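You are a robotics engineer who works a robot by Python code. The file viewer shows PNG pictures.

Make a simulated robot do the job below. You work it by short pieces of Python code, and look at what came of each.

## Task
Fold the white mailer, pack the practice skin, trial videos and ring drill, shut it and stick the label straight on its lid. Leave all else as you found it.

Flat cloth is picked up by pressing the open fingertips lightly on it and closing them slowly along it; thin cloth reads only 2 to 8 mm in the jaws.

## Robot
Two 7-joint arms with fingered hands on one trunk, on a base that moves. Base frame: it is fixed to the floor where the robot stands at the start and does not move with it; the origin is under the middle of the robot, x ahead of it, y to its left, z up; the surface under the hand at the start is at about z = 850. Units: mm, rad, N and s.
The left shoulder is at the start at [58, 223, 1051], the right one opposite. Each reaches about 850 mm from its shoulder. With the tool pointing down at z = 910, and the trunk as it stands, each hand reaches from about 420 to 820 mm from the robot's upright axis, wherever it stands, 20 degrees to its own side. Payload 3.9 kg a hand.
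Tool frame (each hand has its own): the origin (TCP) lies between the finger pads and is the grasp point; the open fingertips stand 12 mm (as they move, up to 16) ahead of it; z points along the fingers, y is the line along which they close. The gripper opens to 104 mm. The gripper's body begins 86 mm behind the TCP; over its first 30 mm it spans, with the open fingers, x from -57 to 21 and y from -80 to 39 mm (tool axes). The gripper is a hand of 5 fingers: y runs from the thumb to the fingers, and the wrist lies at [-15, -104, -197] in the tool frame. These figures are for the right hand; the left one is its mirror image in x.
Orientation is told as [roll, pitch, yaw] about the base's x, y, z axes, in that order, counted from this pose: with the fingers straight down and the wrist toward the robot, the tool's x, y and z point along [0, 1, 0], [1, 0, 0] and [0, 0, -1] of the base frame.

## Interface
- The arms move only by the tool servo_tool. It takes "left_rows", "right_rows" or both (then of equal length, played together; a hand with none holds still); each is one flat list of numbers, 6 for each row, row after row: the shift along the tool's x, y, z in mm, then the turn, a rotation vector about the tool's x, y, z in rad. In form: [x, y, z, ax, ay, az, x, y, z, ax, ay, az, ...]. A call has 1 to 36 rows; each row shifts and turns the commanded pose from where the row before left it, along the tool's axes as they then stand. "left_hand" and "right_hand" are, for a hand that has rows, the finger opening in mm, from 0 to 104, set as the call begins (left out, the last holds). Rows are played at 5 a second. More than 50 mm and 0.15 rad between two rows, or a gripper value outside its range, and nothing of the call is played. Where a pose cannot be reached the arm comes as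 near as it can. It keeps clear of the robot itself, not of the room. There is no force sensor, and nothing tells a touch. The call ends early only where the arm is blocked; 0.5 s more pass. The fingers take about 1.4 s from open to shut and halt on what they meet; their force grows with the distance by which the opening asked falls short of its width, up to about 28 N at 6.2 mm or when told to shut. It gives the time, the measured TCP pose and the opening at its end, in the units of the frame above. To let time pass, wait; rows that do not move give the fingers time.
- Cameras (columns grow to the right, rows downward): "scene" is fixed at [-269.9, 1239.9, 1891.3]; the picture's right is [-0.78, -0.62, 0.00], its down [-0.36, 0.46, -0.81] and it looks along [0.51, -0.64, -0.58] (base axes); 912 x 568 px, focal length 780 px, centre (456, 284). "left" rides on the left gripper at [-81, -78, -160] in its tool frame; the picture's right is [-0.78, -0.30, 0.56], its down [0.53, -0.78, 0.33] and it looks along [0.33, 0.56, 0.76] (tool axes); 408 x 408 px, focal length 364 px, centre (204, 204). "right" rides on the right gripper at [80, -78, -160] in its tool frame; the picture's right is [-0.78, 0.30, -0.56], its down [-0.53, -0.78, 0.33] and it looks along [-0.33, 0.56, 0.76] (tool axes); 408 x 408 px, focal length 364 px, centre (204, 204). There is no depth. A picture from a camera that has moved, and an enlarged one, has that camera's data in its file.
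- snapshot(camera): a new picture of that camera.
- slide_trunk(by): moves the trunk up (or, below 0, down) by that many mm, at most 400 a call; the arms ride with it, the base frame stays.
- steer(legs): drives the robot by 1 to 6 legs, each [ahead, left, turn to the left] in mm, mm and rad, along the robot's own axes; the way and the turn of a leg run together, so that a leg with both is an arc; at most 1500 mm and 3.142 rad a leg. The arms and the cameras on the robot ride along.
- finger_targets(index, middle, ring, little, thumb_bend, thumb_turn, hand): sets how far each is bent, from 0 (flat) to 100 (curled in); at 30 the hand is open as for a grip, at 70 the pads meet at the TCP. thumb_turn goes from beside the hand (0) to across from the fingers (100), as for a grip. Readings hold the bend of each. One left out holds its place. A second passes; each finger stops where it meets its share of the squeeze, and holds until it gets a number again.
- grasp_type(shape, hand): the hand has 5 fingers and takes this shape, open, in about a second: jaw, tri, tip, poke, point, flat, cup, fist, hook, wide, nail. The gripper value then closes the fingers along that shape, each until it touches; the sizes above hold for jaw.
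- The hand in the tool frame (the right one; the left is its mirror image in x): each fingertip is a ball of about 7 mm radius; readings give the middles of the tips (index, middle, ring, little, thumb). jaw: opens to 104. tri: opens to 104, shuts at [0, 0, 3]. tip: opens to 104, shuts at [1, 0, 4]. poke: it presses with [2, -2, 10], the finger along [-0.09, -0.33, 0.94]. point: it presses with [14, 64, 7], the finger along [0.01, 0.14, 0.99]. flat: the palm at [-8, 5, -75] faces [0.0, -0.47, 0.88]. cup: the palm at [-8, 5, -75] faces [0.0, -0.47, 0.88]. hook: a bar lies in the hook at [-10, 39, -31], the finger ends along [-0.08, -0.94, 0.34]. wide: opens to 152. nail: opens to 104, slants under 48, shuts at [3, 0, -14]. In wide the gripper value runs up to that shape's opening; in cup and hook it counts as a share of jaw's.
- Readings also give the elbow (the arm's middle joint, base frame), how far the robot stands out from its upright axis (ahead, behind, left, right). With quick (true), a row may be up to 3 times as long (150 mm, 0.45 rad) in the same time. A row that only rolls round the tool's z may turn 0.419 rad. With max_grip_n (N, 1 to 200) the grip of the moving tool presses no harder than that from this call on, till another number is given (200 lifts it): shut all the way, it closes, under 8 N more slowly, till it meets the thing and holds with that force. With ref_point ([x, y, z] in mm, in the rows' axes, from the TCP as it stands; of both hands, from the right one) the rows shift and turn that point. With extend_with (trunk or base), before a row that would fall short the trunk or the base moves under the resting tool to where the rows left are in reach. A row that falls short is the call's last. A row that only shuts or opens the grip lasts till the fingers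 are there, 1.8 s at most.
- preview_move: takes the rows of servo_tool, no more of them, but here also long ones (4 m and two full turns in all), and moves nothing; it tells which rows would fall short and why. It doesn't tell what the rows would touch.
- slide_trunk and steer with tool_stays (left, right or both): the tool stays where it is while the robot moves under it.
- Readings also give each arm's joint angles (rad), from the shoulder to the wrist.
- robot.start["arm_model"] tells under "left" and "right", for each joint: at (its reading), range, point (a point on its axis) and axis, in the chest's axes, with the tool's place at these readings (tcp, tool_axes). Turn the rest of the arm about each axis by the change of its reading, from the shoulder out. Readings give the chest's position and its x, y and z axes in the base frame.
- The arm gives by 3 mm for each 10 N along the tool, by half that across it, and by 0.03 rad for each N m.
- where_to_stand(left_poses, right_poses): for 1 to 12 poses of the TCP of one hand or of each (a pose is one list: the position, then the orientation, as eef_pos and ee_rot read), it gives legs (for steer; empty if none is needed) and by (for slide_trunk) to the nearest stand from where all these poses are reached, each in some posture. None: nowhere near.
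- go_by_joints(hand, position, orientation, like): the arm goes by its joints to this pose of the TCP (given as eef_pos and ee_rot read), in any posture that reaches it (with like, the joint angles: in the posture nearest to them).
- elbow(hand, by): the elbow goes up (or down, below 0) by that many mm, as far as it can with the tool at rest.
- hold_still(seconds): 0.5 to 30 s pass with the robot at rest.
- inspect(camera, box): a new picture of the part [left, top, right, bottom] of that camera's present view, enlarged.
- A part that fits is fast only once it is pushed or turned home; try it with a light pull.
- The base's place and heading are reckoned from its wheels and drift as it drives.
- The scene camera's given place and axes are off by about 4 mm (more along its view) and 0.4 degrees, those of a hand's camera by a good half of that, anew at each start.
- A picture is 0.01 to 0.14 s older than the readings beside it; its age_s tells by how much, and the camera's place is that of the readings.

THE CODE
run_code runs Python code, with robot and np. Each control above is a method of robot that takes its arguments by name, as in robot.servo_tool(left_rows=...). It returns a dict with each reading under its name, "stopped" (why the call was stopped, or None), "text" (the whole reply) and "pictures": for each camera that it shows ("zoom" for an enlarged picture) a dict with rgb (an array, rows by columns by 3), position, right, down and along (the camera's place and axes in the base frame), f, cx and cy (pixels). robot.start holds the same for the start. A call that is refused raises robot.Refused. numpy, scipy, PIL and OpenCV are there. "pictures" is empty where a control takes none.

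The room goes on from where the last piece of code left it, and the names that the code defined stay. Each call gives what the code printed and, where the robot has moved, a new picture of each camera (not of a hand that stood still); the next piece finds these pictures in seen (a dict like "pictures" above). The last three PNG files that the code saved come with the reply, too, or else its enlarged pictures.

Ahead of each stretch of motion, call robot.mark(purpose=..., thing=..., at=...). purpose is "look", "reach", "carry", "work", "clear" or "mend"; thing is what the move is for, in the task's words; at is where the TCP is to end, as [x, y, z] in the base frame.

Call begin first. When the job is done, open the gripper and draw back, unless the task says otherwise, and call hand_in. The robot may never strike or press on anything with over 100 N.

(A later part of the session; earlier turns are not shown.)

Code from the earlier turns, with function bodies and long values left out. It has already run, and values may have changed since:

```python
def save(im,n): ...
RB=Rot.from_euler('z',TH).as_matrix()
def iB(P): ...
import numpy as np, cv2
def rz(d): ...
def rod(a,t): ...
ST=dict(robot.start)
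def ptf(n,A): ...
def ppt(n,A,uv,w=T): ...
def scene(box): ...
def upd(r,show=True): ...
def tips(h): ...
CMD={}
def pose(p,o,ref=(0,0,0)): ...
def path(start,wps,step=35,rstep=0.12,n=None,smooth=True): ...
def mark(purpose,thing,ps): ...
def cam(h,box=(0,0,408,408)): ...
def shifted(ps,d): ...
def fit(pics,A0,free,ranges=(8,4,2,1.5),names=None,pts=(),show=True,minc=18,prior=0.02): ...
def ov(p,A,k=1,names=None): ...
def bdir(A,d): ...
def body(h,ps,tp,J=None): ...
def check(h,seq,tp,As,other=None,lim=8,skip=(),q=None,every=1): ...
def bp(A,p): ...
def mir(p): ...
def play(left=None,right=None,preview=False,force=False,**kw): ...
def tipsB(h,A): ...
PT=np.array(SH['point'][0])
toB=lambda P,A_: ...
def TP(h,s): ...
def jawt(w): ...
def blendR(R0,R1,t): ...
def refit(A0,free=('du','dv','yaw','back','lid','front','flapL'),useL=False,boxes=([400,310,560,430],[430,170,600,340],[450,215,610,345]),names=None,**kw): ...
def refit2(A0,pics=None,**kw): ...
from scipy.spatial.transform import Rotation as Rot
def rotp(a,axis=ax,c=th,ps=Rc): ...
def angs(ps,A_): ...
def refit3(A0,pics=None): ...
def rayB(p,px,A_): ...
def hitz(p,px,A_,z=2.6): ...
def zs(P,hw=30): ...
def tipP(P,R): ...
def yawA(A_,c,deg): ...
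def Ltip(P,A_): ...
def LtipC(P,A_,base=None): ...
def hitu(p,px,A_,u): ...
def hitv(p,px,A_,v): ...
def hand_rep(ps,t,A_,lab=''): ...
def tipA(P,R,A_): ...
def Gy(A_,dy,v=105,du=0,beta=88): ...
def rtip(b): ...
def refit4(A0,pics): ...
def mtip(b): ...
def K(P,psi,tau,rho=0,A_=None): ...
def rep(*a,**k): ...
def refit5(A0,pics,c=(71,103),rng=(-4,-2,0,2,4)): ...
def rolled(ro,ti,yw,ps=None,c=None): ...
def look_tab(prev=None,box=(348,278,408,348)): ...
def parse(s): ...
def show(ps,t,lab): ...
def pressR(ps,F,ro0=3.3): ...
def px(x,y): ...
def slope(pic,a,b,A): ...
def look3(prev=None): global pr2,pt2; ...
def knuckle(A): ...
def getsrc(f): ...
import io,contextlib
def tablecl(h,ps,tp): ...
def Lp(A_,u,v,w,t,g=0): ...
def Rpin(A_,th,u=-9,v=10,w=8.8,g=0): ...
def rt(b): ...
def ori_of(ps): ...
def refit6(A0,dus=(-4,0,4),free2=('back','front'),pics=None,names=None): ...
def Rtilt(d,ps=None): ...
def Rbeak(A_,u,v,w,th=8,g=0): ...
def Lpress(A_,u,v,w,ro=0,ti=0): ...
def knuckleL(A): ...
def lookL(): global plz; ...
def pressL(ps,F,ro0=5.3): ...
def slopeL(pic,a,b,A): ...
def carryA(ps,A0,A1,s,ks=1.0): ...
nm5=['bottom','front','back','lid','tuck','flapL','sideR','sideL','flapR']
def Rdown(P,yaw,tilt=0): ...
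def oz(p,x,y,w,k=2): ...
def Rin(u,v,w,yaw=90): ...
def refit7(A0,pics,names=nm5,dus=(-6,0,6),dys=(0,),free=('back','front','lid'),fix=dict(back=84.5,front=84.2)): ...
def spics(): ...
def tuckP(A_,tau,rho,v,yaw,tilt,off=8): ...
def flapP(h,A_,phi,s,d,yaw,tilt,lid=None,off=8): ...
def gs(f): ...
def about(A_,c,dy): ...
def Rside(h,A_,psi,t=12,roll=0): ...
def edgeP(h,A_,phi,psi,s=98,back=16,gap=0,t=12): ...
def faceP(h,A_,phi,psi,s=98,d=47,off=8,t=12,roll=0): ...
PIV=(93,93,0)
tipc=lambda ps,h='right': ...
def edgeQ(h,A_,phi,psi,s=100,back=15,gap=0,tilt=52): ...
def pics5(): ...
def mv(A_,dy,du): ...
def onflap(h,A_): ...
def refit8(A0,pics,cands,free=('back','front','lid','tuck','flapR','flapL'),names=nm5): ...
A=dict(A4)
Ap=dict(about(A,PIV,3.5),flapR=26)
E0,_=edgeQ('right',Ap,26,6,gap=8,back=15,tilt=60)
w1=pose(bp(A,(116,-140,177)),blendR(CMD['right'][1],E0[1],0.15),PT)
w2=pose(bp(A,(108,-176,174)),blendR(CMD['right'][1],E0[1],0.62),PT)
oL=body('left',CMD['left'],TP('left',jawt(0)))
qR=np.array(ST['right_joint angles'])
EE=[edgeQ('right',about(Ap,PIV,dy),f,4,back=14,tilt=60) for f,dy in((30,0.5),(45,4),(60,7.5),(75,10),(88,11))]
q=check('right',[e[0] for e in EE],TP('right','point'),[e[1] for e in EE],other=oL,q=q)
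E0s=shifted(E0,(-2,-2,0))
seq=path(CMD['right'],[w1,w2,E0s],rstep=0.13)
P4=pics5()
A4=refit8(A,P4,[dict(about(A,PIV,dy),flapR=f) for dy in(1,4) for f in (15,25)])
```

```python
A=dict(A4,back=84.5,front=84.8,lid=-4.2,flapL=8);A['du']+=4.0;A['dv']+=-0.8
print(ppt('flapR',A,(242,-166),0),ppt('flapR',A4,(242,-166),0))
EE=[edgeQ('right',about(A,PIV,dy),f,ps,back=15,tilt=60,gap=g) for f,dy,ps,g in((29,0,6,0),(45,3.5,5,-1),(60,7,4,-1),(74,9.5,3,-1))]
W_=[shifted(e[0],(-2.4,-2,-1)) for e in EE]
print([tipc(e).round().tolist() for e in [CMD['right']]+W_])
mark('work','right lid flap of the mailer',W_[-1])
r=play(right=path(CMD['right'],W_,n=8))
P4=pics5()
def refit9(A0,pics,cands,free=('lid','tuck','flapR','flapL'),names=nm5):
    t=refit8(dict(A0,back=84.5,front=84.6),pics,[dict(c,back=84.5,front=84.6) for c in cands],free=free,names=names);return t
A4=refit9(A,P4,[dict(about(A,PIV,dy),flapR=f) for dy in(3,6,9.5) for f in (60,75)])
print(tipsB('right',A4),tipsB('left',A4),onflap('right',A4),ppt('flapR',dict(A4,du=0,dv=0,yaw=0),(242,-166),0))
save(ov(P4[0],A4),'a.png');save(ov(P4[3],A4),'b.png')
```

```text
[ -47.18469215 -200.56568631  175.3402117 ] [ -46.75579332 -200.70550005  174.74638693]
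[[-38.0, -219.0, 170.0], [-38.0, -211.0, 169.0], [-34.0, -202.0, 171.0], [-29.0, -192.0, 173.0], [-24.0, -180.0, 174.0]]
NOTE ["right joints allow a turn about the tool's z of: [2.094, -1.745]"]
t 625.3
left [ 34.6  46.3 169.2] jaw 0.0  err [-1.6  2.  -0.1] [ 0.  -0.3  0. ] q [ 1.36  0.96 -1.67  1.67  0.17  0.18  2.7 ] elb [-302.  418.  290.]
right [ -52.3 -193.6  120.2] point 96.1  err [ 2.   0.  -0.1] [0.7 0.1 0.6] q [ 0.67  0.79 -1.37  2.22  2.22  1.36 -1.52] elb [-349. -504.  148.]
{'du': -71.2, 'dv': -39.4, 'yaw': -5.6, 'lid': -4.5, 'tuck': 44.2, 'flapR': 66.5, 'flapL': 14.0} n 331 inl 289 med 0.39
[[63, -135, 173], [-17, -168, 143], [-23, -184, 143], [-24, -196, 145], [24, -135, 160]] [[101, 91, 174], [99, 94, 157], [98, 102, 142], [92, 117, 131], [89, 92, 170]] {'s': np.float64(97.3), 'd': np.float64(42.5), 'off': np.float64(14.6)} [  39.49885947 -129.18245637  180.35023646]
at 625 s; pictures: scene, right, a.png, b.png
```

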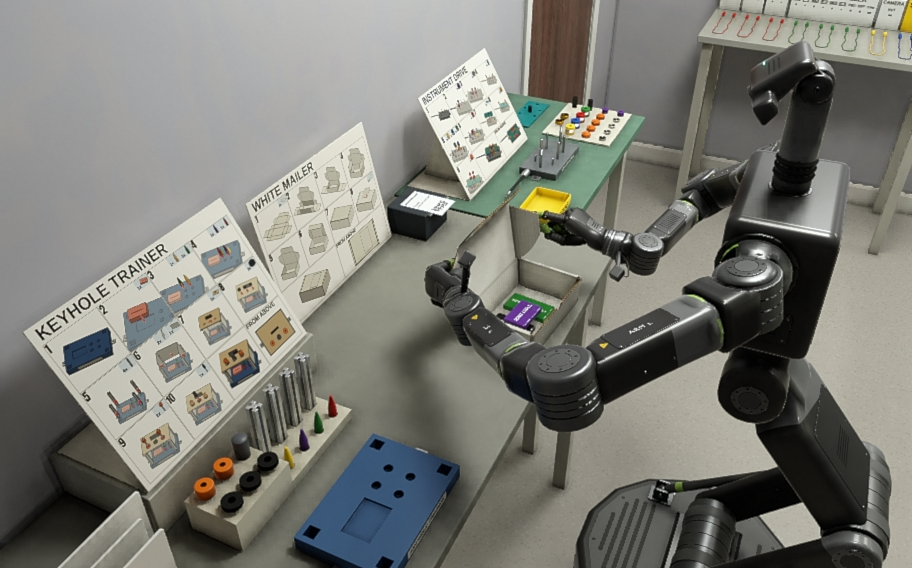

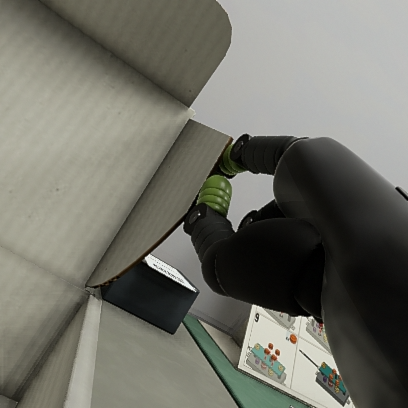

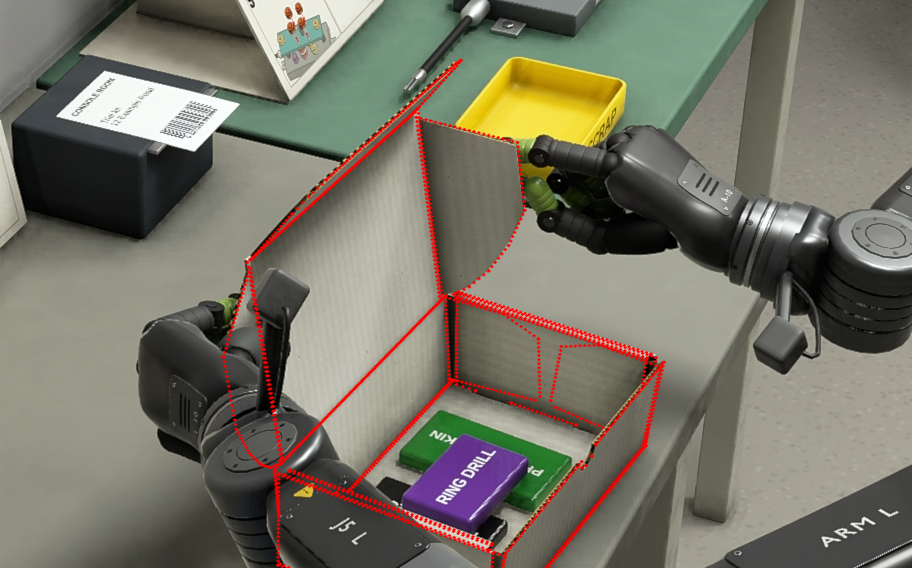

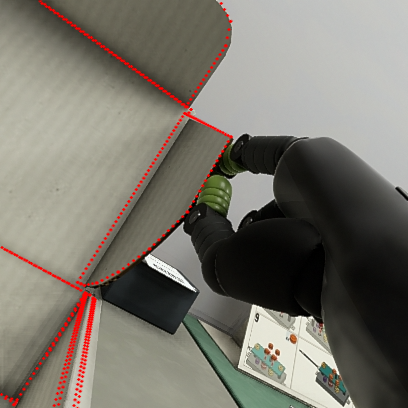

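```python
A=dict(A4,flapL=10)
Lt,_=edgeQ('left',A,10,14,gap=10,back=14,tilt=60)
print(np.degrees(Rot.from_matrix(CMD['left'][1].T@Lt[1]).magnitude()),toB(iB(CMD['left'][0]),A))
l1=shifted(CMD['left'],bdir(A,(-3,4,0)))
l2=pose(bp(A,(88,165,173)),blendR(CMD['left'][1],Lt[1],0.03))
l3=pose(bp(A,(82,212,168)),blendR(CMD['left'][1],Lt[1],0.25))
sL=[CMD['left'],CMD['left'],l1]+path(l1,[l2,l3],n=7)
r1=shifted(CMD['right'],bdir(A,(4,-10,0)))
sR=path(CMD['right'],[r1],n=3)
qL=np.array(ST['left_joint angles'])
At=dict(A);At['dv']+=6
q=check('left',sL[3:],TP('left',jawt(50)),At,q=qL)
q=check('left',[l3],TP('left','point'),At,q=q)
w2=pose(bp(At,(112,205,172)),blendR(CMD['left'][1],Lt[1],0.7),mir(PT))
s2=path(l3,[w2,shifted(Lt,(0,6,0))],rstep=0.13)
q=check('left',s2,TP('left','point'),At,q=q,every=2,other=body('right',r1,TP('right','point')))
play(left=sL+s2,preview=True)
```

```text
91.20663128076838 [ 98.77992541  93.835068   169.27589596]
0  [ 1.5  1.  -1.9  1.6  0.6  0.3  2.4] elb [-308.  424.  323.] 
1  [ 1.6  1.  -2.   1.6  0.6  0.3  2.4] elb [-316.  431.  332.] 
2  [ 1.6  1.1 -2.   1.6  0.5  0.4  2.4] elb [-325.  436.  334.] 
3  [ 1.6  1.1 -2.   1.6  0.5  0.3  2.3] elb [-336.  443.  333.] 
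4  [ 1.6  1.1 -1.9  1.6  0.4  0.3  2.3] elb [-346.  448.  330.] 
5  [ 1.5  1.2 -1.9  1.7  0.4  0.3  2.2] elb [-355.  453.  326.] 
6  [ 1.5  1.2 -1.8  1.7  0.4  0.2  2.1] elb [-363.  456.  320.] 
0  [ 1.5  1.2 -1.8  1.7  0.4  0.2  2.1] elb [-363.  456.  320.] 
0  [ 1.3  1.2 -1.6  1.7  0.5  0.2  1.9] elb [-374.  459.  303.] 
2  [ 0.8  1.2 -1.   1.8  0.5  0.   1.5] elb [-400.  457.  248.] 
4  [ 0.4  1.1 -0.6  1.9  0.3 -0.1  1.3] elb [-423.  441.  191.] 
6  [ 0.2  0.9 -0.4  1.9  0.1 -0.1  1.1] elb [-441.  415.  143.] 
8  [ 0.1  0.8 -0.3  1.9 -0.1 -0.1  1. ] elb [-455.  379.  101.] 
9  [ 0.1  0.7 -0.3  1.9 -0.2 -0.1  0.9] elb [-460.  358.   82.] 
PREVIEW: every row is in reach
at 625 s; pictures: scene
```

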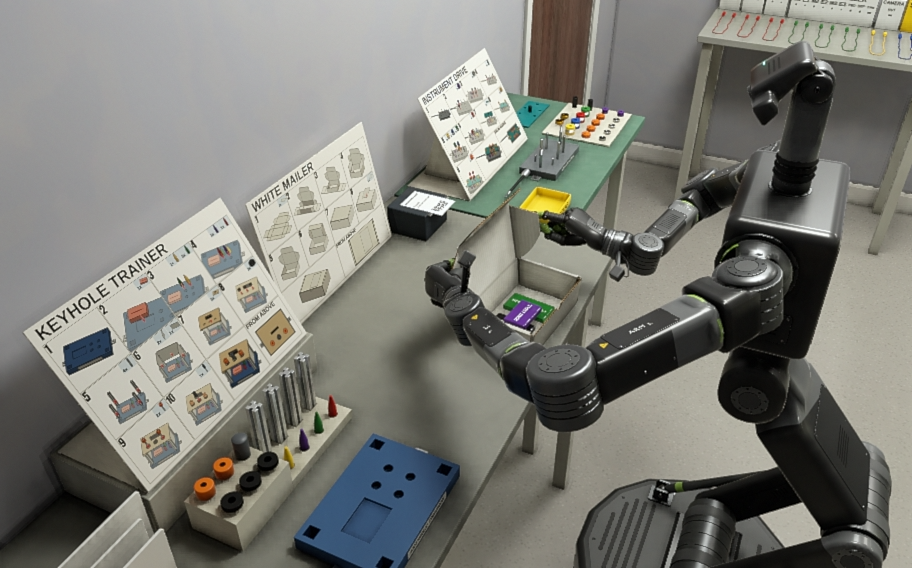

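```python
mark('clear','lid of the mailer',l3)
r=play(left=[CMD['left']]+sL,right=sR,left_hand=52)
r=robot.grasp_type(shape='point',hand='left');upd(r)
def pics5(): return [scene([420,170,600,345]),scene([480,240,610,345]),scene([440,280,590,385]),cam('right'),cam('left')]
P4=pics5()
A4=refit9(A,P4,[dict(A,du=A['du']+a,dv=A['dv']+b,yaw=A['yaw']+c,flapR=55,lid=-2) for a,b,c in((0,0,0),(0,8,0),(0,8,3),(0,4,-3))])
print(tipsB('right',A4),tipsB('left',A4),onflap('right',A4),ppt('flapR',dict(A4,du=0,dv=0,yaw=0),(242,-166),0))
save(ov(P4[0],A4),'a.png');save(ov(P4[3],A4),'b.png');save(ov(P4[4],A4),'c.png')
```

```text
NOTE ["left joints allow a turn about the tool's z of: [2.094, -0.524]", "right joints allow a turn about the tool's z of: [2.094, -1.745]"]
t 628.7
left [ 29.8 163.3 168.6] jaw 51.8  err [-1.3 -0.3  0.6] [-0.   0.1 -0.3] q [ 1.33  1.21 -1.6   1.7   0.07  0.21  2.43] elb [-370.  459.  304.]
right [ -49.6 -201.9  119. ] point 96.1  err [ 1.7  2.1 -1.3] [ 0.5 -0.1  0.3] q [ 0.67  0.82 -1.36  2.22  2.22  1.34 -1.5 ] elb [-355. -514.  152.]
t 630.3
left [ 29.8 163.4 168.6] point 0.2  err [-1.4 -0.2  0.6] [-0.   0.1 -0.3] q [ 1.33  1.21 -1.6   1.7   0.07  0.21  2.43] elb [-370.  459.  304.]
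right [ -49.7 -202.   118.7] point 96.1  err [ 1.7  2.  -1.6] [0.5 0.1 0.3] q [ 0.67  0.82 -1.36  2.22  2.22  1.34 -1.5 ] elb [-355. -514.  152.]
{'du': -70.8, 'dv': -25.4, 'yaw': -6.7, 'lid': 0.3, 'tuck': 43.8, 'flapR': 40.8, 'flapL': 10.6} n 372 inl 342 med 0.3
[[70, -155, 174], [-9, -189, 141], [-15, -205, 142], [-16, -218, 143], [31, -156, 159]] [[138, 207, 195], [56, 250, 182], [53, 258, 169], [54, 268, 160], [100, 221, 203]] {'s': np.float64(100.9), 'd': np.float64(50.9), 'off': np.float64(19.9)} [  47.23831755 -151.3187112   175.21347928]
at 630 s; pictures: scene, right, left, a.png, b.png, c.png
```

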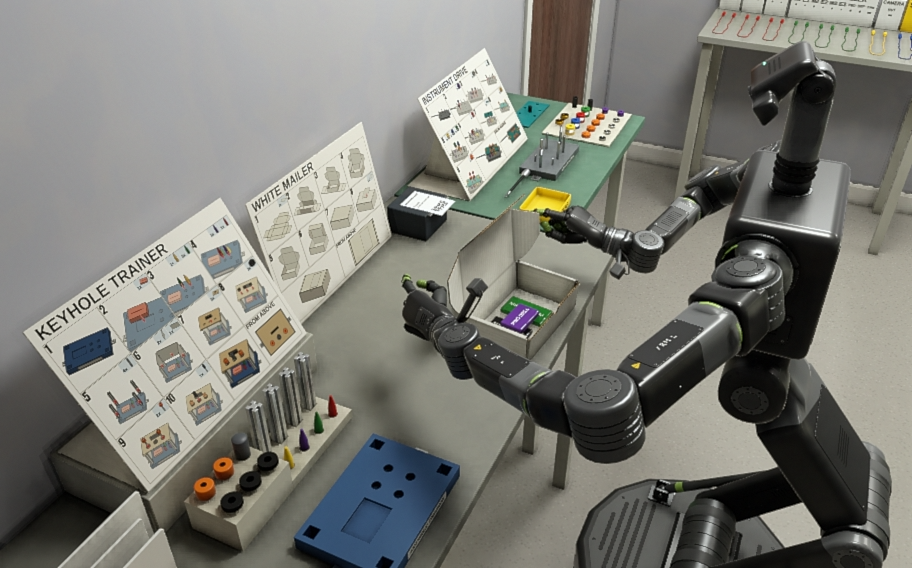

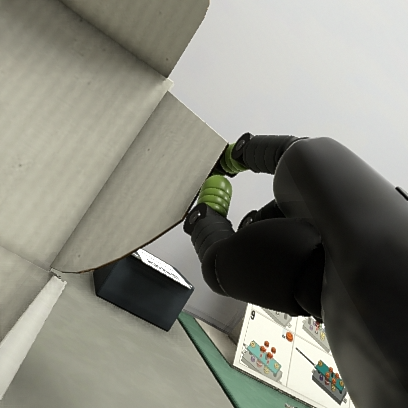

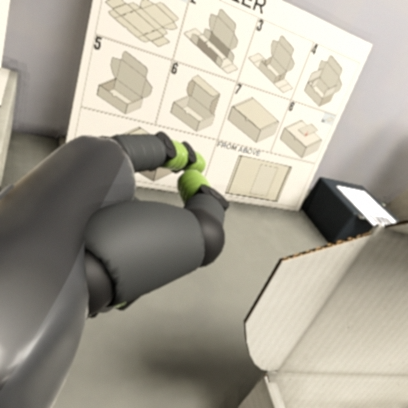

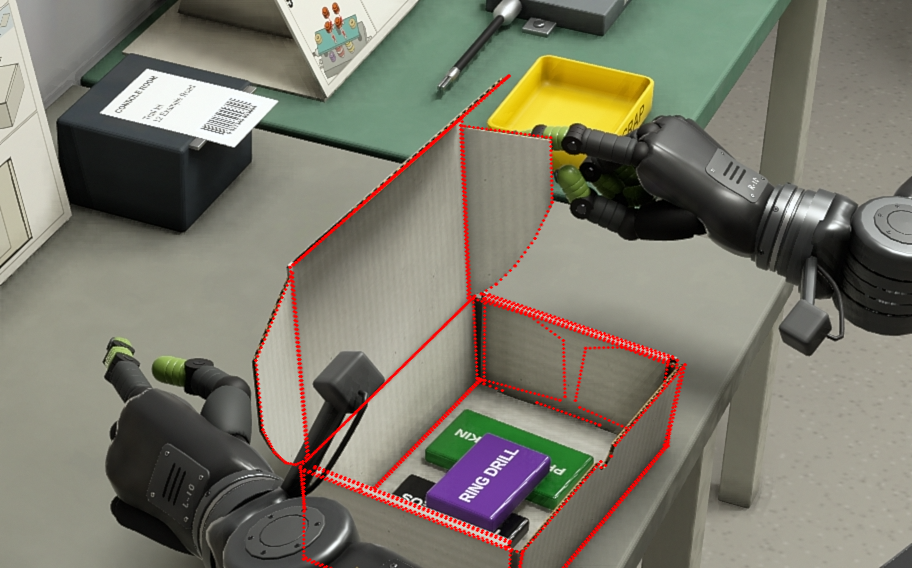

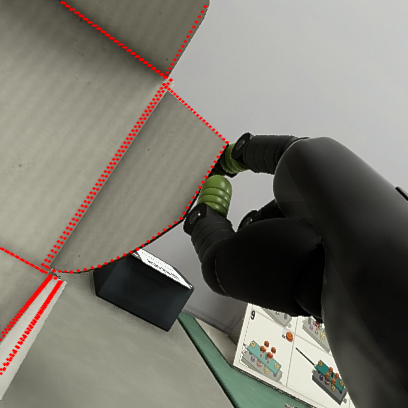

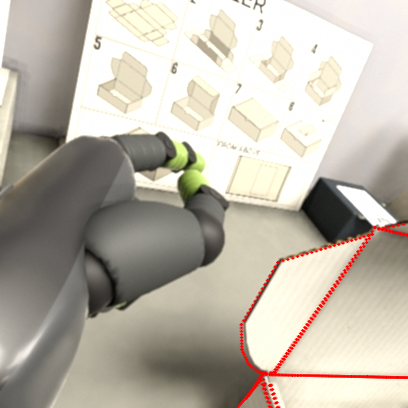

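```python
A=dict(A4)
Lt,_=edgeQ('left',A,10.6,7,gap=5,back=15,tilt=60)
Lt=shifted(Lt,(0,0,0))
w2=pose(bp(A,(116,196,176)),blendR(CMD['left'][1],Lt[1],0.65),mir(PT))
s2=path(CMD['left'],[w2,Lt],rstep=0.135)
q=check('left',s2,TP('left','point'),A,q=np.array(ST['left_joint angles']),every=1,other=body('right',CMD['right'],TP('right','point')))
mark('reach','left lid flap of the mailer',Lt)
r=play(left=s2)
P4=pics5()
A4=refit9(A,P4,[A])
print(tipsB('right',A4),tipsB('left',A4),onflap('left',A4),ppt('flapL',dict(A4,du=0,dv=0,yaw=0),(242,166),0))
save(ov(P4[0],A4),'a.png');save(ov(P4[4],A4),'c.png')
```

```text
0  [ 1.3  1.2 -1.6  1.7  0.4  0.1  2. ] elb [-373.  458.  299.] 
1  [ 1.1  1.2 -1.3  1.8  0.5  0.   1.8] elb [-383.  459.  277.] 
2  [ 0.8  1.2 -1.   1.8  0.4 -0.1  1.6] elb [-394.  455.  247.] 
3  [ 0.6  1.1 -0.8  1.9  0.3 -0.1  1.5] elb [-405.  448.  217.] 
4  [ 0.5  1.1 -0.6  1.9  0.2 -0.2  1.4] elb [-415.  437.  189.] 
5  [ 0.3  1.  -0.5  1.9  0.1 -0.2  1.4] elb [-424.  424.  162.] 
6  [ 0.3  0.9 -0.4  1.9 -0.1 -0.3  1.3] elb [-434.  409.  138.] 
7  [ 0.2  0.8 -0.4  2.  -0.2 -0.3  1.2] elb [-446.  390.  113.] 
8  [ 0.1  0.7 -0.3  2.  -0.3 -0.3  1.1] elb [-459.  368.   90.] 
9  [ 0.1  0.6 -0.2  2.  -0.5 -0.2  1.1] elb [-473.  342.   69.] idx-flapL:6
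NOTE ["left joints allow a turn about the tool's z of: [1.222, -2.793]"]
t 633.4
left [ 12.7 159.3 112. ] point 95.9  err [-2.1  0.2 -1.2] [ 0.  -0.1 -0.2] q [ 0.24  0.91 -0.62  2.   -1.01 -0.48  1.83] elb [-438.  414.  135.]
right [ -49.7 -202.   119. ] point 96.1  err [ 1.7  2.  -1.3] [ 0.5 -0.   0.5] q [ 0.67  0.82 -1.36  2.22  2.22  1.34 -1.5 ] elb [-355. -514.  152.]
{'du': -70.8, 'dv': -25.3, 'yaw': -6.6, 'lid': 0.5, 'tuck': 43.7, 'flapR': 40.9, 'flapL': 10.2} n 309 inl 277 med 0.33
[[71, -155, 174], [-9, -190, 142], [-15, -206, 142], [-16, -218, 143], [31, -156, 159]] [[90, 175, 166], [10, 210, 135], [6, 225, 134], [4, 237, 137], [51, 177, 152]] {'s': np.float64(94.8), 'd': np.float64(70.0), 'off': np.float64(15.5)} [ 76.76341502 165.14957618 172.49403019]
at 633 s; pictures: scene, left, a.png, c.png
```

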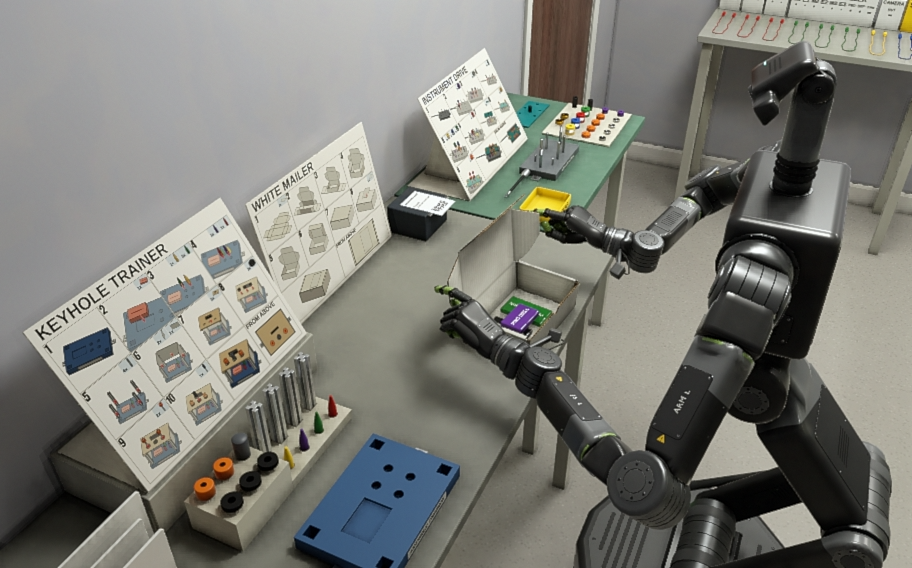

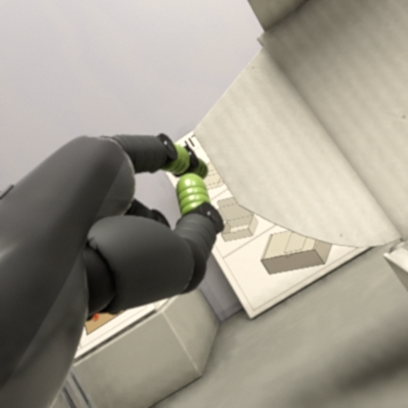

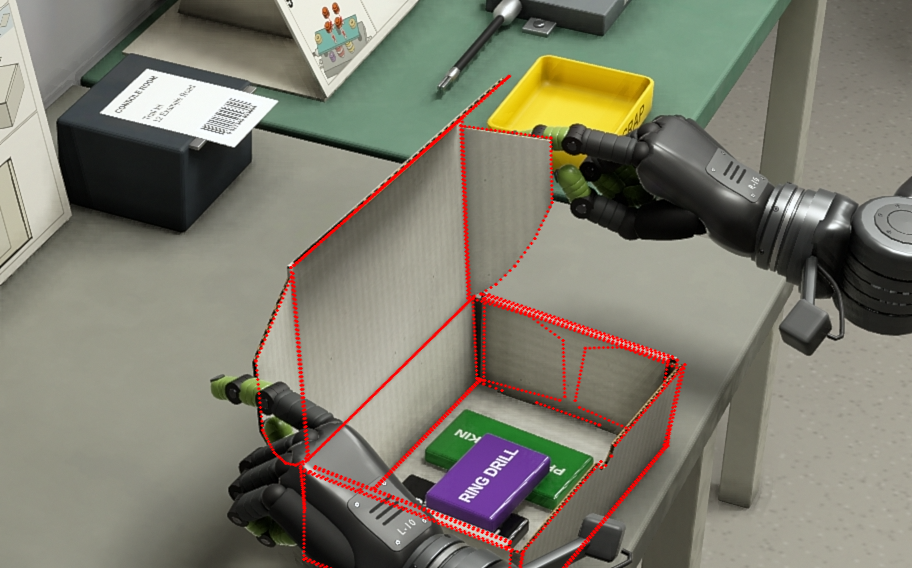

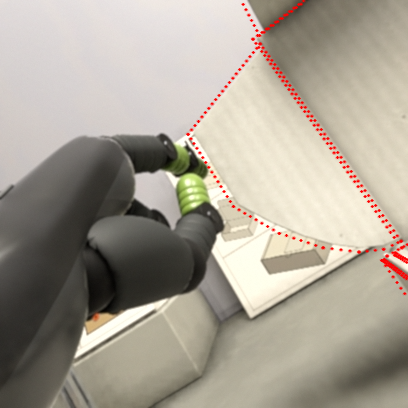

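```python
A=dict(A4)
def lerpA(A0,A1,f): return {k:(A0[k]+(A1[k]-A0[k])*f if k in A1 else A0[k]) for k in A0}
A1=dict(du=-62,dv=-42,yaw=-1)
stg=[(0.05,13,43),(0.45,24,64),(0.85,36,82),(1.0,58,88)]
WL=[];WR=[];AS=[]
for f,pl,pr in stg:
    At=lerpA(A,A1,f);At.update(flapL=pl,flapR=pr);AS.append(At)
    WL.append(shifted(edgeQ('left',At,pl,13+At['yaw'],back=14,tilt=60,gap=-3)[0],(2,0,1.5)))
    WR.append(shifted(edgeQ('right',At,pr,max(-3-At['yaw'],2),back=23,tilt=60,gap=-2.5,s=103)[0],(-1.7,-2,1)))
print([tipc(e,'left').round().tolist() for e in [CMD['left']]+WL]);print([tipc(e).round().tolist() for e in [CMD['right']]+WR])
q=check('left',WL,TP('left','point'),AS,q=np.array(ST['left_joint angles']),other=[body('right',w,TP('right','point')) for w in WR])
q=check('right',WR,TP('right','point'),AS,q=np.array(ST['right_joint angles']))
```

```text
[[41.0, 139.0, 167.0], [37.0, 131.0, 169.0], [23.0, 125.0, 170.0], [8.0, 115.0, 171.0], [-9.0, 96.0, 172.0]]
[[-21.0, -190.0, 174.0], [-22.0, -188.0, 171.0], [-25.0, -174.0, 172.0], [-22.0, -160.0, 172.0], [-19.0, -156.0, 172.0]]
0  [ 0.2  0.9 -0.6  2.  -0.9 -0.5  1.7] elb [-446.  398.  122.] idx-flapL:-2
1  [ 0.1  0.8 -0.5  2.1 -0.9 -0.5  1.6] elb [-459.  392.  113.] idx-flapL:-2
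2  [ 0.1  0.8 -0.5  2.1 -0.9 -0.5  1.6] elb [-470.  386.  105.] idx-flapL:-1
3  [ 0.   0.8 -0.5  2.2 -0.9 -0.5  1.5] elb [-478.  378.   96.] idx-flapL:-1
0  [ 0.4  0.7 -1.1  2.2  2.1  1.2 -1.7] elb [-399. -479.   92.] idx-flapR:1 thumb-flapR:8
1  [ 0.3  0.6 -0.9  2.2  2.1  1.1 -1.8] elb [-422. -455.   67.] idx-flapR:1
2  [ 0.2  0.5 -0.9  2.2  2.1  1.1 -1.8] elb [-426. -443.   59.] idx-flapR:1
3  [ 0.2  0.5 -0.9  2.2  2.1  1.  -1.8] elb [-427. -439.   56.] idx-flapR:0
at 633 s; pictures: none, as the robot has not moved
```

```python
def multi(h,W,ns):
    out=[];cur=CMD[h]
    for w,n in zip(W,ns): out+=path(cur,[w],n=n);cur=w
    return out
mark('work','both lid flaps of the mailer',WL[-1])
ns=(2,2,2,3)
r=play(left=multi('left',WL,ns),right=multi('right',WR,ns))
P4=pics5()
A4=refit9(A,P4,[dict(AS[-1],yaw=y,du=du,flapL=fl,flapR=fr) for y,du,fl,fr in((-1,-62,58,88),(-1,-66,70,78),(-4,-66,70,78),(2,-62,45,98),(-3,-72,58,88))])
print(tipsB('right',A4),tipsB('left',A4),onflap('left',A4),onflap('right',A4))
save(ov(P4[0],A4),'a.png');save(ov(P4[3],A4),'b.png');save(ov(P4[4],A4),'c.png')
```

```text
NOTE ["left joints allow a turn about the tool's z of: [5.061, -2.094]", "right joints allow a turn about the tool's z of: [1.92, -1.745]"]
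t 635.7
left [-40.4 116.9 118. ] point 95.9  err [-4.5  0.4 -0.7] [-0.3  0.   0.1] q [ 0.17  0.9  -0.7   2.19 -0.96 -0.67  1.67] elb [-455.  410.  130.]
right [ -47.2 -169.4  118.4] point 0.0  err [ 2.1  0.5 -0.3] [ 0.2 -0.2  0.1] q [ 0.67  0.71 -1.37  2.18  2.21  1.37 -1.57] elb [-338. -482.  132.]
{'du': -64.9, 'dv': -29.9, 'yaw': -4.1, 'lid': -3.3, 'tuck': 49.6, 'flapR': 75.9, 'flapL': 70.7} n 387 inl 335 med 0.37
[[56, -121, 171], [-24, -152, 141], [-30, -168, 141], [-32, -181, 143], [18, -120, 158]] [[42, 130, 173], [-37, 167, 141], [-40, 182, 140], [-42, 194, 143], [3, 132, 158]] {'s': np.float64(94.7), 'd': np.float64(56.8), 'off': np.float64(7.6)} {'s': np.float64(94.8), 'd': np.float64(40.2), 'off': np.float64(7.0)}
at 636 s; pictures: scene, right, left, a.png, b.png, c.png
```

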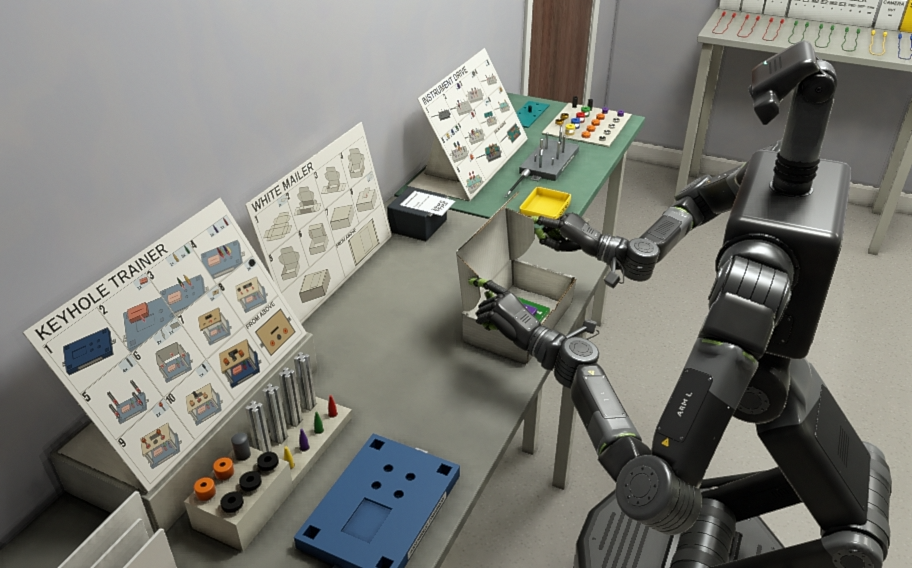

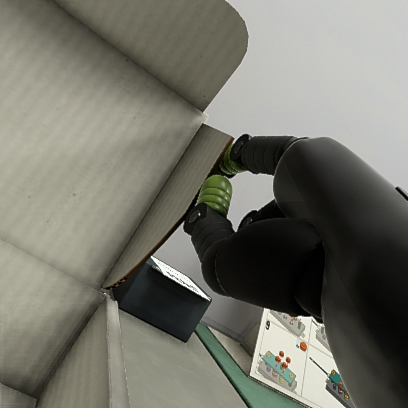

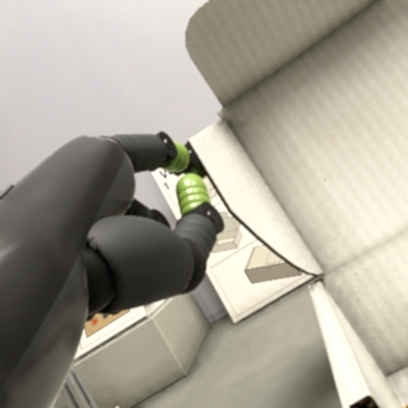

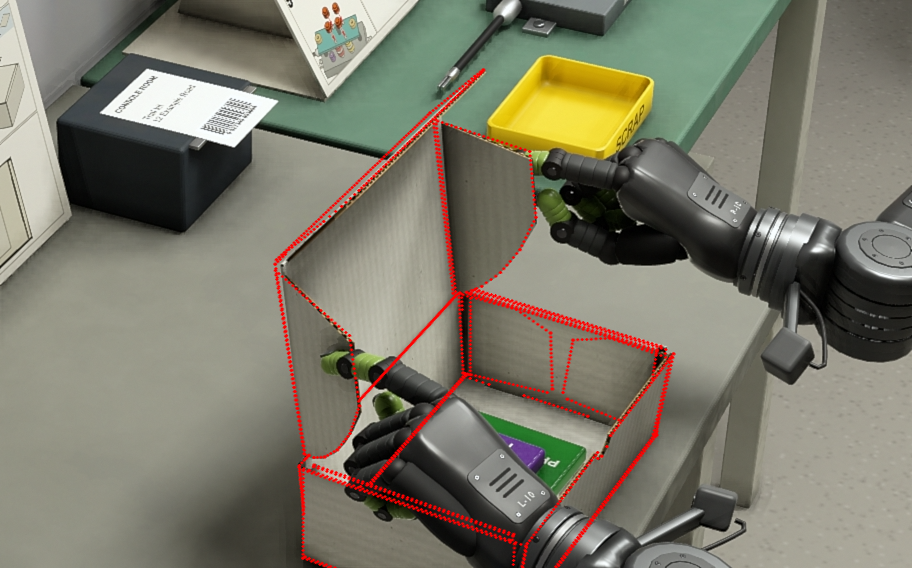

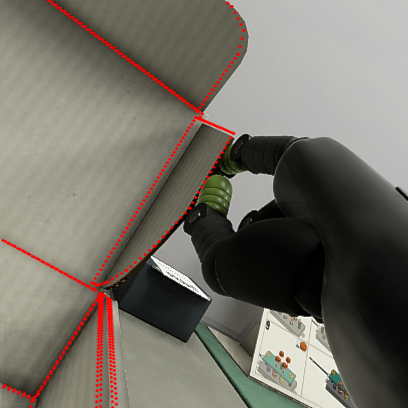

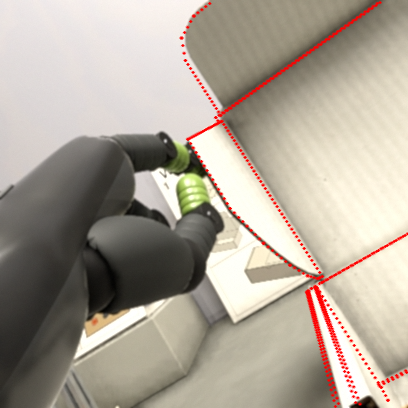

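```python
A5=refit9(A4,P4,[dict(A4,tuck=44,lid=l,du=du,dv=dv) for l,du,dv in((0,-65,-30),(-1,-67,-30),(0,-65,-33),(-1,-67,-27))],free=('lid','flapR','flapL'))
print(tipsB('right',A5),tipsB('left',A5),onflap('left',A5),onflap('right',A5))
save(ov(P4[0],A5),'a.png');save(ov(P4[3],A5),'b.png');save(ov(P4[4],A5),'c.png')
A=dict(A5)
for h in ('left','right'):
    sg=1 if h=='left' else -1
    d0=onflap(h,A)['d'];s0=onflap(h,A)['s']
    pl=[(92,0,84.5,16,58,0),(93,10,85,24,54,1),(93,22,86,32,49,2),(93,34,87,38,44,3.5),(93,44,88,42,40,4),(93,52,88,45,36,4.5)]
    W=[flapP(h,dict(A,back=b,flapL=92,flapR=92),f,s0,d0-dd,ps,ti,lid=l,off=7.5) for f,l,b,ps,ti,dd in pl]
    print(h,[toB(tipc(w[0],h),A).round().tolist() for w in W])
    check(h,[w[0] for w in W],TP(h,'point'),[w[1] for w in W],q=np.array(ST[h+'_joint angles']))
```

```text
{'du': -65.3, 'dv': -30.2, 'yaw': -3.8, 'lid': -1.2, 'flapR': 76.9, 'flapL': 71.1} n 349 inl 286 med 0.32
[[56, -121, 171], [-24, -152, 141], [-30, -168, 141], [-32, -180, 143], [18, -120, 158]] [[43, 130, 173], [-36, 167, 141], [-39, 182, 140], [-41, 195, 143], [4, 133, 158]] {'s': np.float64(96.6), 'd': np.float64(52.5), 'off': np.float64(9.6)} {'s': np.float64(96.1), 'd': np.float64(36.7), 'off': np.float64(8.3)}
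left [[35.0, 110.0, 173.0], [18.0, 109.0, 164.0], [-2.0, 109.0, 148.0], [-17.0, 109.0, 130.0], [-27.0, 109.0, 111.0], [-31.0, 109.0, 97.0]]
0  [ 0.2  0.9 -0.7  2.2 -0.9 -0.5  1.6] elb [-458.  413.  138.] idx-flapL:0
1  [ 0.1  1.  -0.5  2.2 -0.8 -0.3  1.6] elb [-474.  431.  160.] idx-flapL:0
2  [ 0.   1.1 -0.5  2.2 -0.7 -0.1  1.6] elb [-481.  448.  186.] idx-flapL:0
3  [ 0.1  1.2 -0.5  2.2 -0.6 -0.   1.6] elb [-477.  460.  214.] idx-flapL:0
4  [ 0.2  1.3 -0.7  2.1 -0.5  0.1  1.5] elb [-468.  467.  234.] idx-flapL:0
5  [ 0.4  1.3 -0.9  2.1 -0.5  0.1  1.6] elb [-453.  472.  256.] idx-flapL:0
right [[51.0, -111.0, 171.0], [33.0, -110.0, 165.0], [13.0, -110.0, 153.0], [-3.0, -110.0, 137.0], [-15.0, -110.0, 122.0], [-21.0, -110.0, 109.0]]
0  [ 0.6  0.8 -1.2  2.2  2.3  1.1 -1.6] elb [-365. -512.  141.] idx-flapR:0
1  [ 0.7  0.9 -1.3  2.3  2.3  0.9 -1.5] elb [-369. -542.  178.] idx-flapR:0
2  [ 0.9  1.1 -1.5  2.3  2.4  0.8 -1.4] elb [-370. -566.  224.] idx-flapR:0
3  [ 1.   1.1 -1.7  2.3  2.4  0.7 -1.3] elb [-371. -578.  256.] idx-flapR:0
4  [ 1.2  1.2 -1.8  2.3  2.5  0.6 -1.3] elb [-371. -582.  274.] idx-flapR:0
5  [ 1.3  1.2 -2.   2.3  2.5  0.5 -1.3] elb [-364. -583.  292.] idx-flapR:0
at 636 s; pictures: a.png, b.png, c.png
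```

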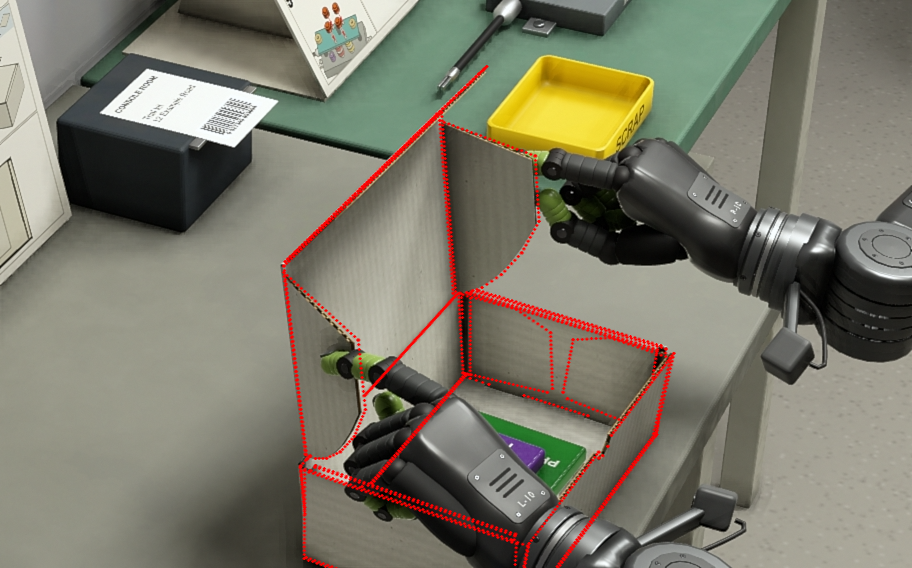

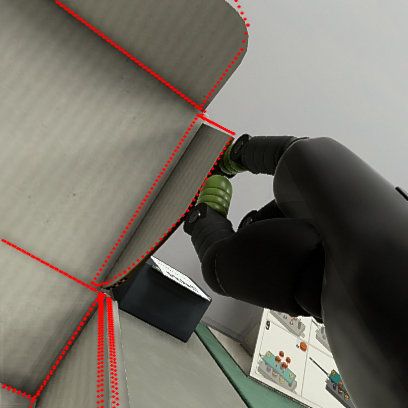

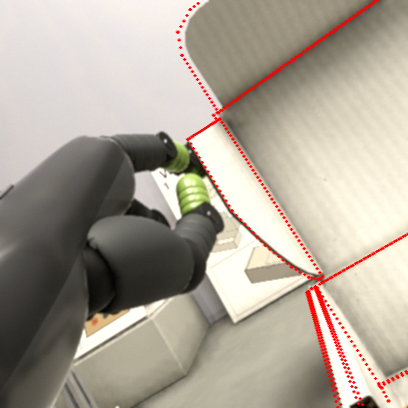

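```python
A=dict(A5,lid=-2.5,flapL=71,flapR=76.5)
def err(h): 
    return tips(h)[0]-tipc(CMD[h],h)
print(err('left'),err('right'),onflap('left',A),onflap('right',A))
def flapW(h,At,phi,s,d,psi,tilt,off,e): return shifted(flapP(h,At,phi,s,d,psi,tilt,off=off)[0],-e)
oL_,oR_=onflap('left',A),onflap('right',A);eL,eR=err('left'),err('right')
WL=[flapW('left',A,f,oL_['s'],oL_['d']-dd,ps,ti,o,eL) for f,dd,ps,ti,o in((80,1.5,12,60,7.8),(87,4.5,28,56,7.5),(91,8,50,50,7.3),(93,11,70,45,7.3))]
WR=[flapW('right',A,f,oR_['s'],oR_['d']-dd,ps,ti,o,eR) for f,dd,ps,ti,o in((85,0,4,60,7.0),(90,0.5,4,58,7),(92,1.5,10,54,7),(93,3,18,50,7))]
print([toB(tipc(e,'left'),A).round().tolist() for e in [CMD['left']]+WL]);print([toB(tipc(e),A).round().tolist() for e in [CMD['right']]+WR])
ns=(2,3,3,3)
mark('work','both lid flaps of the mailer',WL[-1])
r=play(left=multi('left',WL,ns),right=multi('right',WR,ns))
P4=pics5()
A4=refit9(A,P4,[dict(A,tuck=44,lid=l,dv=A['dv']+dv,flapL=fl,flapR=fr) for l,dv,fl,fr in((-2,0,93,93),(0,5,99,86),(0,-5,86,99),(2,0,93,93))],free=('lid','flapR','flapL'))
print(tipsB('right',A4),tipsB('left',A4),onflap('left',A4),onflap('right',A4))
save(ov(P4[0],A4),'a.png');save(ov(P4[3],A4),'b.png');save(ov(P4[4],A4),'c.png')
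```

```text
[-4.05718202  0.44285502  0.84948451] [ 1.57524953  1.41227124 -1.1124366 ] {'s': np.float64(95.5), 'd': np.float64(54.6), 'off': np.float64(8.7)} {'s': np.float64(95.3), 'd': np.float64(38.9), 'off': np.float64(7.6)}
[[48.0, 130.0, 172.0], [45.0, 121.0, 173.0], [47.0, 114.0, 173.0], [49.0, 111.0, 172.0], [52.0, 109.0, 172.0]]
[[55.0, -122.0, 172.0], [52.0, -116.0, 173.0], [52.0, -113.0, 173.0], [53.0, -112.0, 173.0], [54.0, -111.0, 173.0]]
NOTE ["left joints allow a turn about the tool's z of: [5.236, -0.698]", "right joints allow a turn about the tool's z of: [1.92, -1.745]"]
t 638.6
left [ -8.1 120.1 127.5] point 0.2  err [-2.9 -0.5 -0.3] [ 0.1 -0.  -0.1] q [ 0.64  0.79 -0.48  1.45 -0.91  1.09  1.84] elb [-351.  386.  155.]
right [ -50.8 -167.4  124.1] point 0.0  err [ 2.7 -0.2 -0.7] [ 0.6 -0.1  0.1] q [ 0.79  0.89 -1.35  2.29  2.55  1.1  -1.59] elb [-344. -529.  181.]
{'du': -63.5, 'dv': -27.7, 'yaw': -2.9, 'lid': 0.3, 'flapR': 89.9, 'flapL': 95.6} n 386 inl 333 med 0.35
[[55, -114, 173], [-23, -163, 155], [-26, -179, 157], [-25, -192, 159], [13, -122, 165]] [[48, 104, 171], [42, 197, 164], [55, 207, 165], [65, 213, 168], [32, 143, 169]] {'s': np.float64(95.5), 'd': np.float64(38.4), 'off': np.float64(3.8)} {'s': np.float64(98.2), 'd': np.float64(32.5), 'off': np.float64(9.5)}
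at 639 s; pictures: scene, right, left, a.png, b.png, c.png
```

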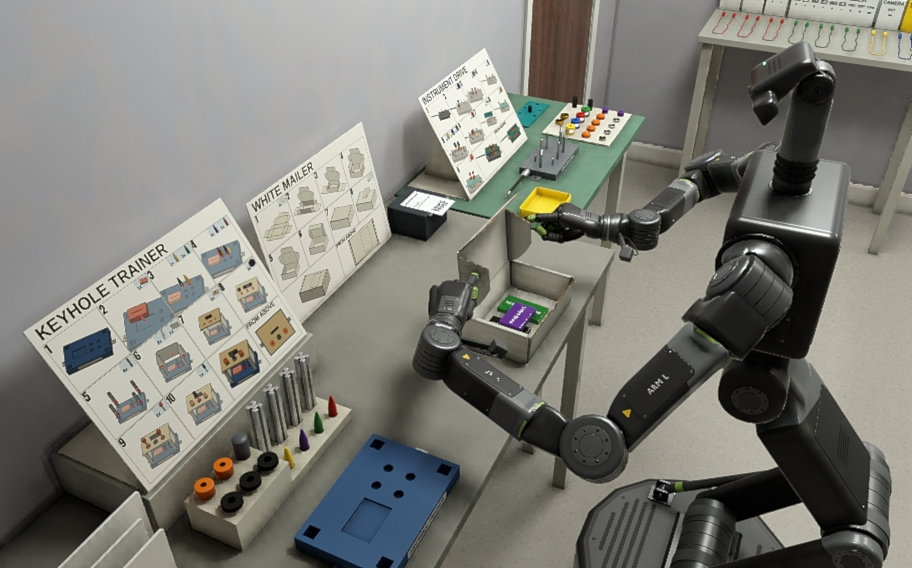

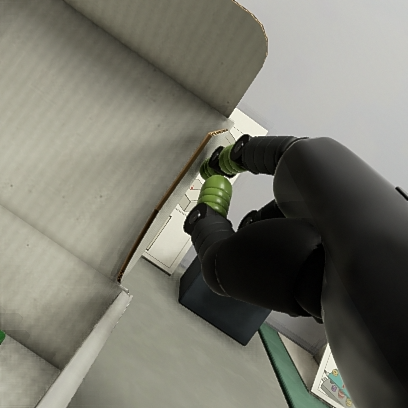

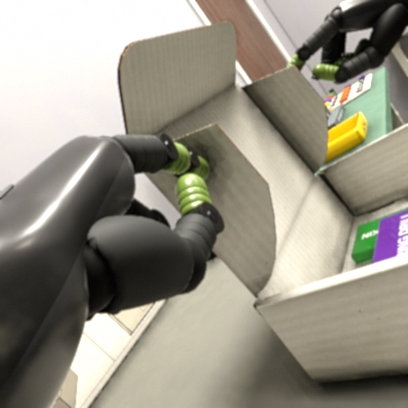

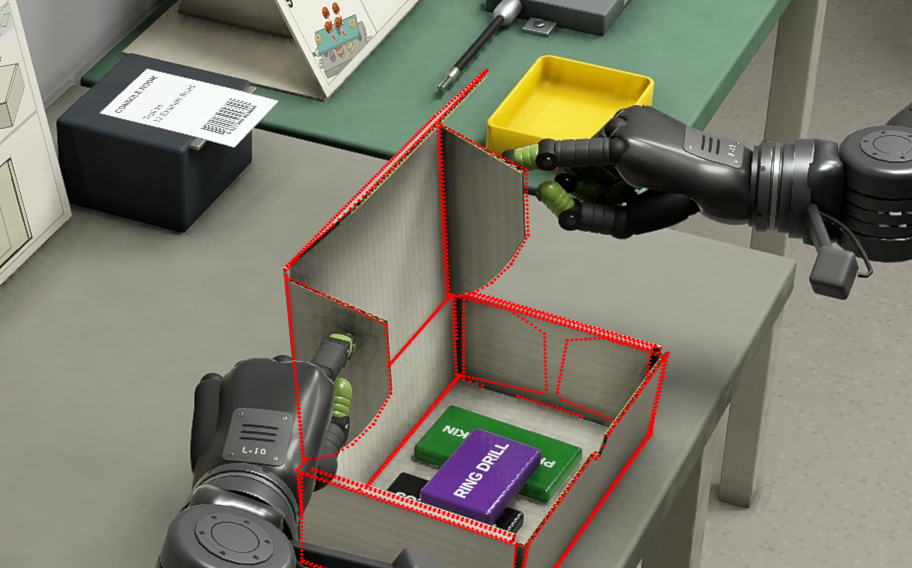

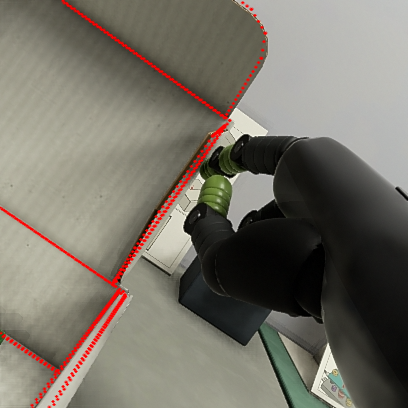

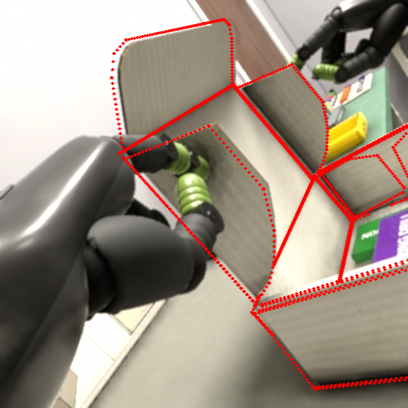

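```python
A=dict(A4,dv=-30.3,flapL=97,flapR=93.5,lid=0)
print(onflap('left',A),onflap('right',A))
def lidarc(h,A0,A1,dtilt=0,dpsi=0,sq=0):
    n='lid';R0,t0=ptf(n,A0);R1,t1=ptf(n,A1);x=(tips(h)[0]-t0)@R0;x[1]-=np.sign(x[1])*sq
    P=R1@x+t1-err(h);R=CMD[h][1]
    xw=RB.T@R[:,0];Rn=RB@rz(dpsi)@rod(xw,np.radians(dtilt))@RB.T@R
    return pose(P,Rn,PT if h=='right' else mir(PT))
AS=[dict(A,lid=l,back=b) for l,b in((10,85),(20,86),(30,87),(40,87.5),(48,88),(55,88))]
WL=[lidarc('left',A,a,sq=min(1,i*.5)) for i,a in enumerate(AS)]
WR=[lidarc('right',A,a,dtilt=2*(i+1),dpsi=1.5*(i+1),sq=min(1,i*.5)) for i,a in enumerate(AS)]
print([toB(tipc(e,'left'),A).round().tolist() for e in [CMD['left']]+WL]);print([toB(tipc(e),A).round().tolist() for e in [CMD['right']]+WR])
print((RB.T@CMD['right'][1])[:,2],(RB.T@WR[-1][1])[:,2])
check('left',WL,TP('left','point'),AS,q=np.array(ST['left_joint angles']),lim=15)
check('right',WR,TP('right','point'),AS,q=np.array(ST['right_joint angles']),lim=15)
play(left=path(CMD['left'],WL,n=12),right=path(CMD['right'],WR,n=12),preview=True)
```

```text
{'s': np.float64(95.3), 'd': np.float64(38.6), 'off': np.float64(7.5)} {'s': np.float64(98.0), 'd': np.float64(32.6), 'off': np.float64(9.0)}
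[[52.0, 108.0, 172.0], [34.0, 108.0, 165.0], [16.0, 108.0, 154.0], [1.0, 107.0, 141.0], [-11.0, 107.0, 125.0], [-18.0, 107.0, 111.0], [-22.0, 107.0, 99.0]]
[[51.0, -112.0, 173.0], [32.0, -112.0, 167.0], [14.0, -111.0, 157.0], [-3.0, -111.0, 144.0], [-15.0, -111.0, 130.0], [-24.0, -111.0, 116.0], [-28.0, -111.0, 105.0]]
[ 0.74267672  0.18776414 -0.64278761] [ 0.56592592  0.24241887 -0.78801075]
0  [ 0.6  0.9 -0.6  1.5 -0.8  1.   1.8] elb [-362.  402.  168.] idx-flapL:1
1  [ 0.6  0.9 -0.6  1.6 -0.7  1.   1.7] elb [-377.  415.  176.] idx-flapL:1
2  [ 0.6  1.  -0.7  1.6 -0.6  0.9  1.6] elb [-389.  424.  182.] idx-flapL:0
3  [ 0.5  1.  -0.7  1.6 -0.6  0.9  1.6] elb [-398.  428.  184.] idx-flapL:0
4  [ 0.5  1.  -0.7  1.6 -0.6  0.9  1.5] elb [-402.  430.  184.] idx-flapL:0
5  [ 0.5  1.  -0.8  1.6 -0.5  0.9  1.5] elb [-404.  430.  183.] idx-flapL:0
0  [ 0.8  0.9 -1.4  2.4  2.6  1.1 -1.6] elb [-345. -536.  189.] idx-flapR:2
1  [ 0.8  0.9 -1.5  2.4  2.6  1.1 -1.6] elb [-350. -542.  195.] idx-flapR:2
2  [ 0.8  1.  -1.5  2.4  2.6  1.1 -1.6] elb [-355. -547.  199.] idx-flapR:1
3  [ 0.8  1.  -1.5  2.4  2.6  1.1 -1.6] elb [-360. -552.  203.] idx-flapR:1
4  [ 0.8  1.  -1.6  2.4  2.6  1.1 -1.6] elb [-362. -556.  208.] idx-flapR:1
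5  [ 0.9  1.  -1.6  2.4  2.6  1.  -1.5] elb [-361. -559.  215.] idx-flapR:1
PREVIEW: every row is in reach
at 639 s; pictures: scene
```

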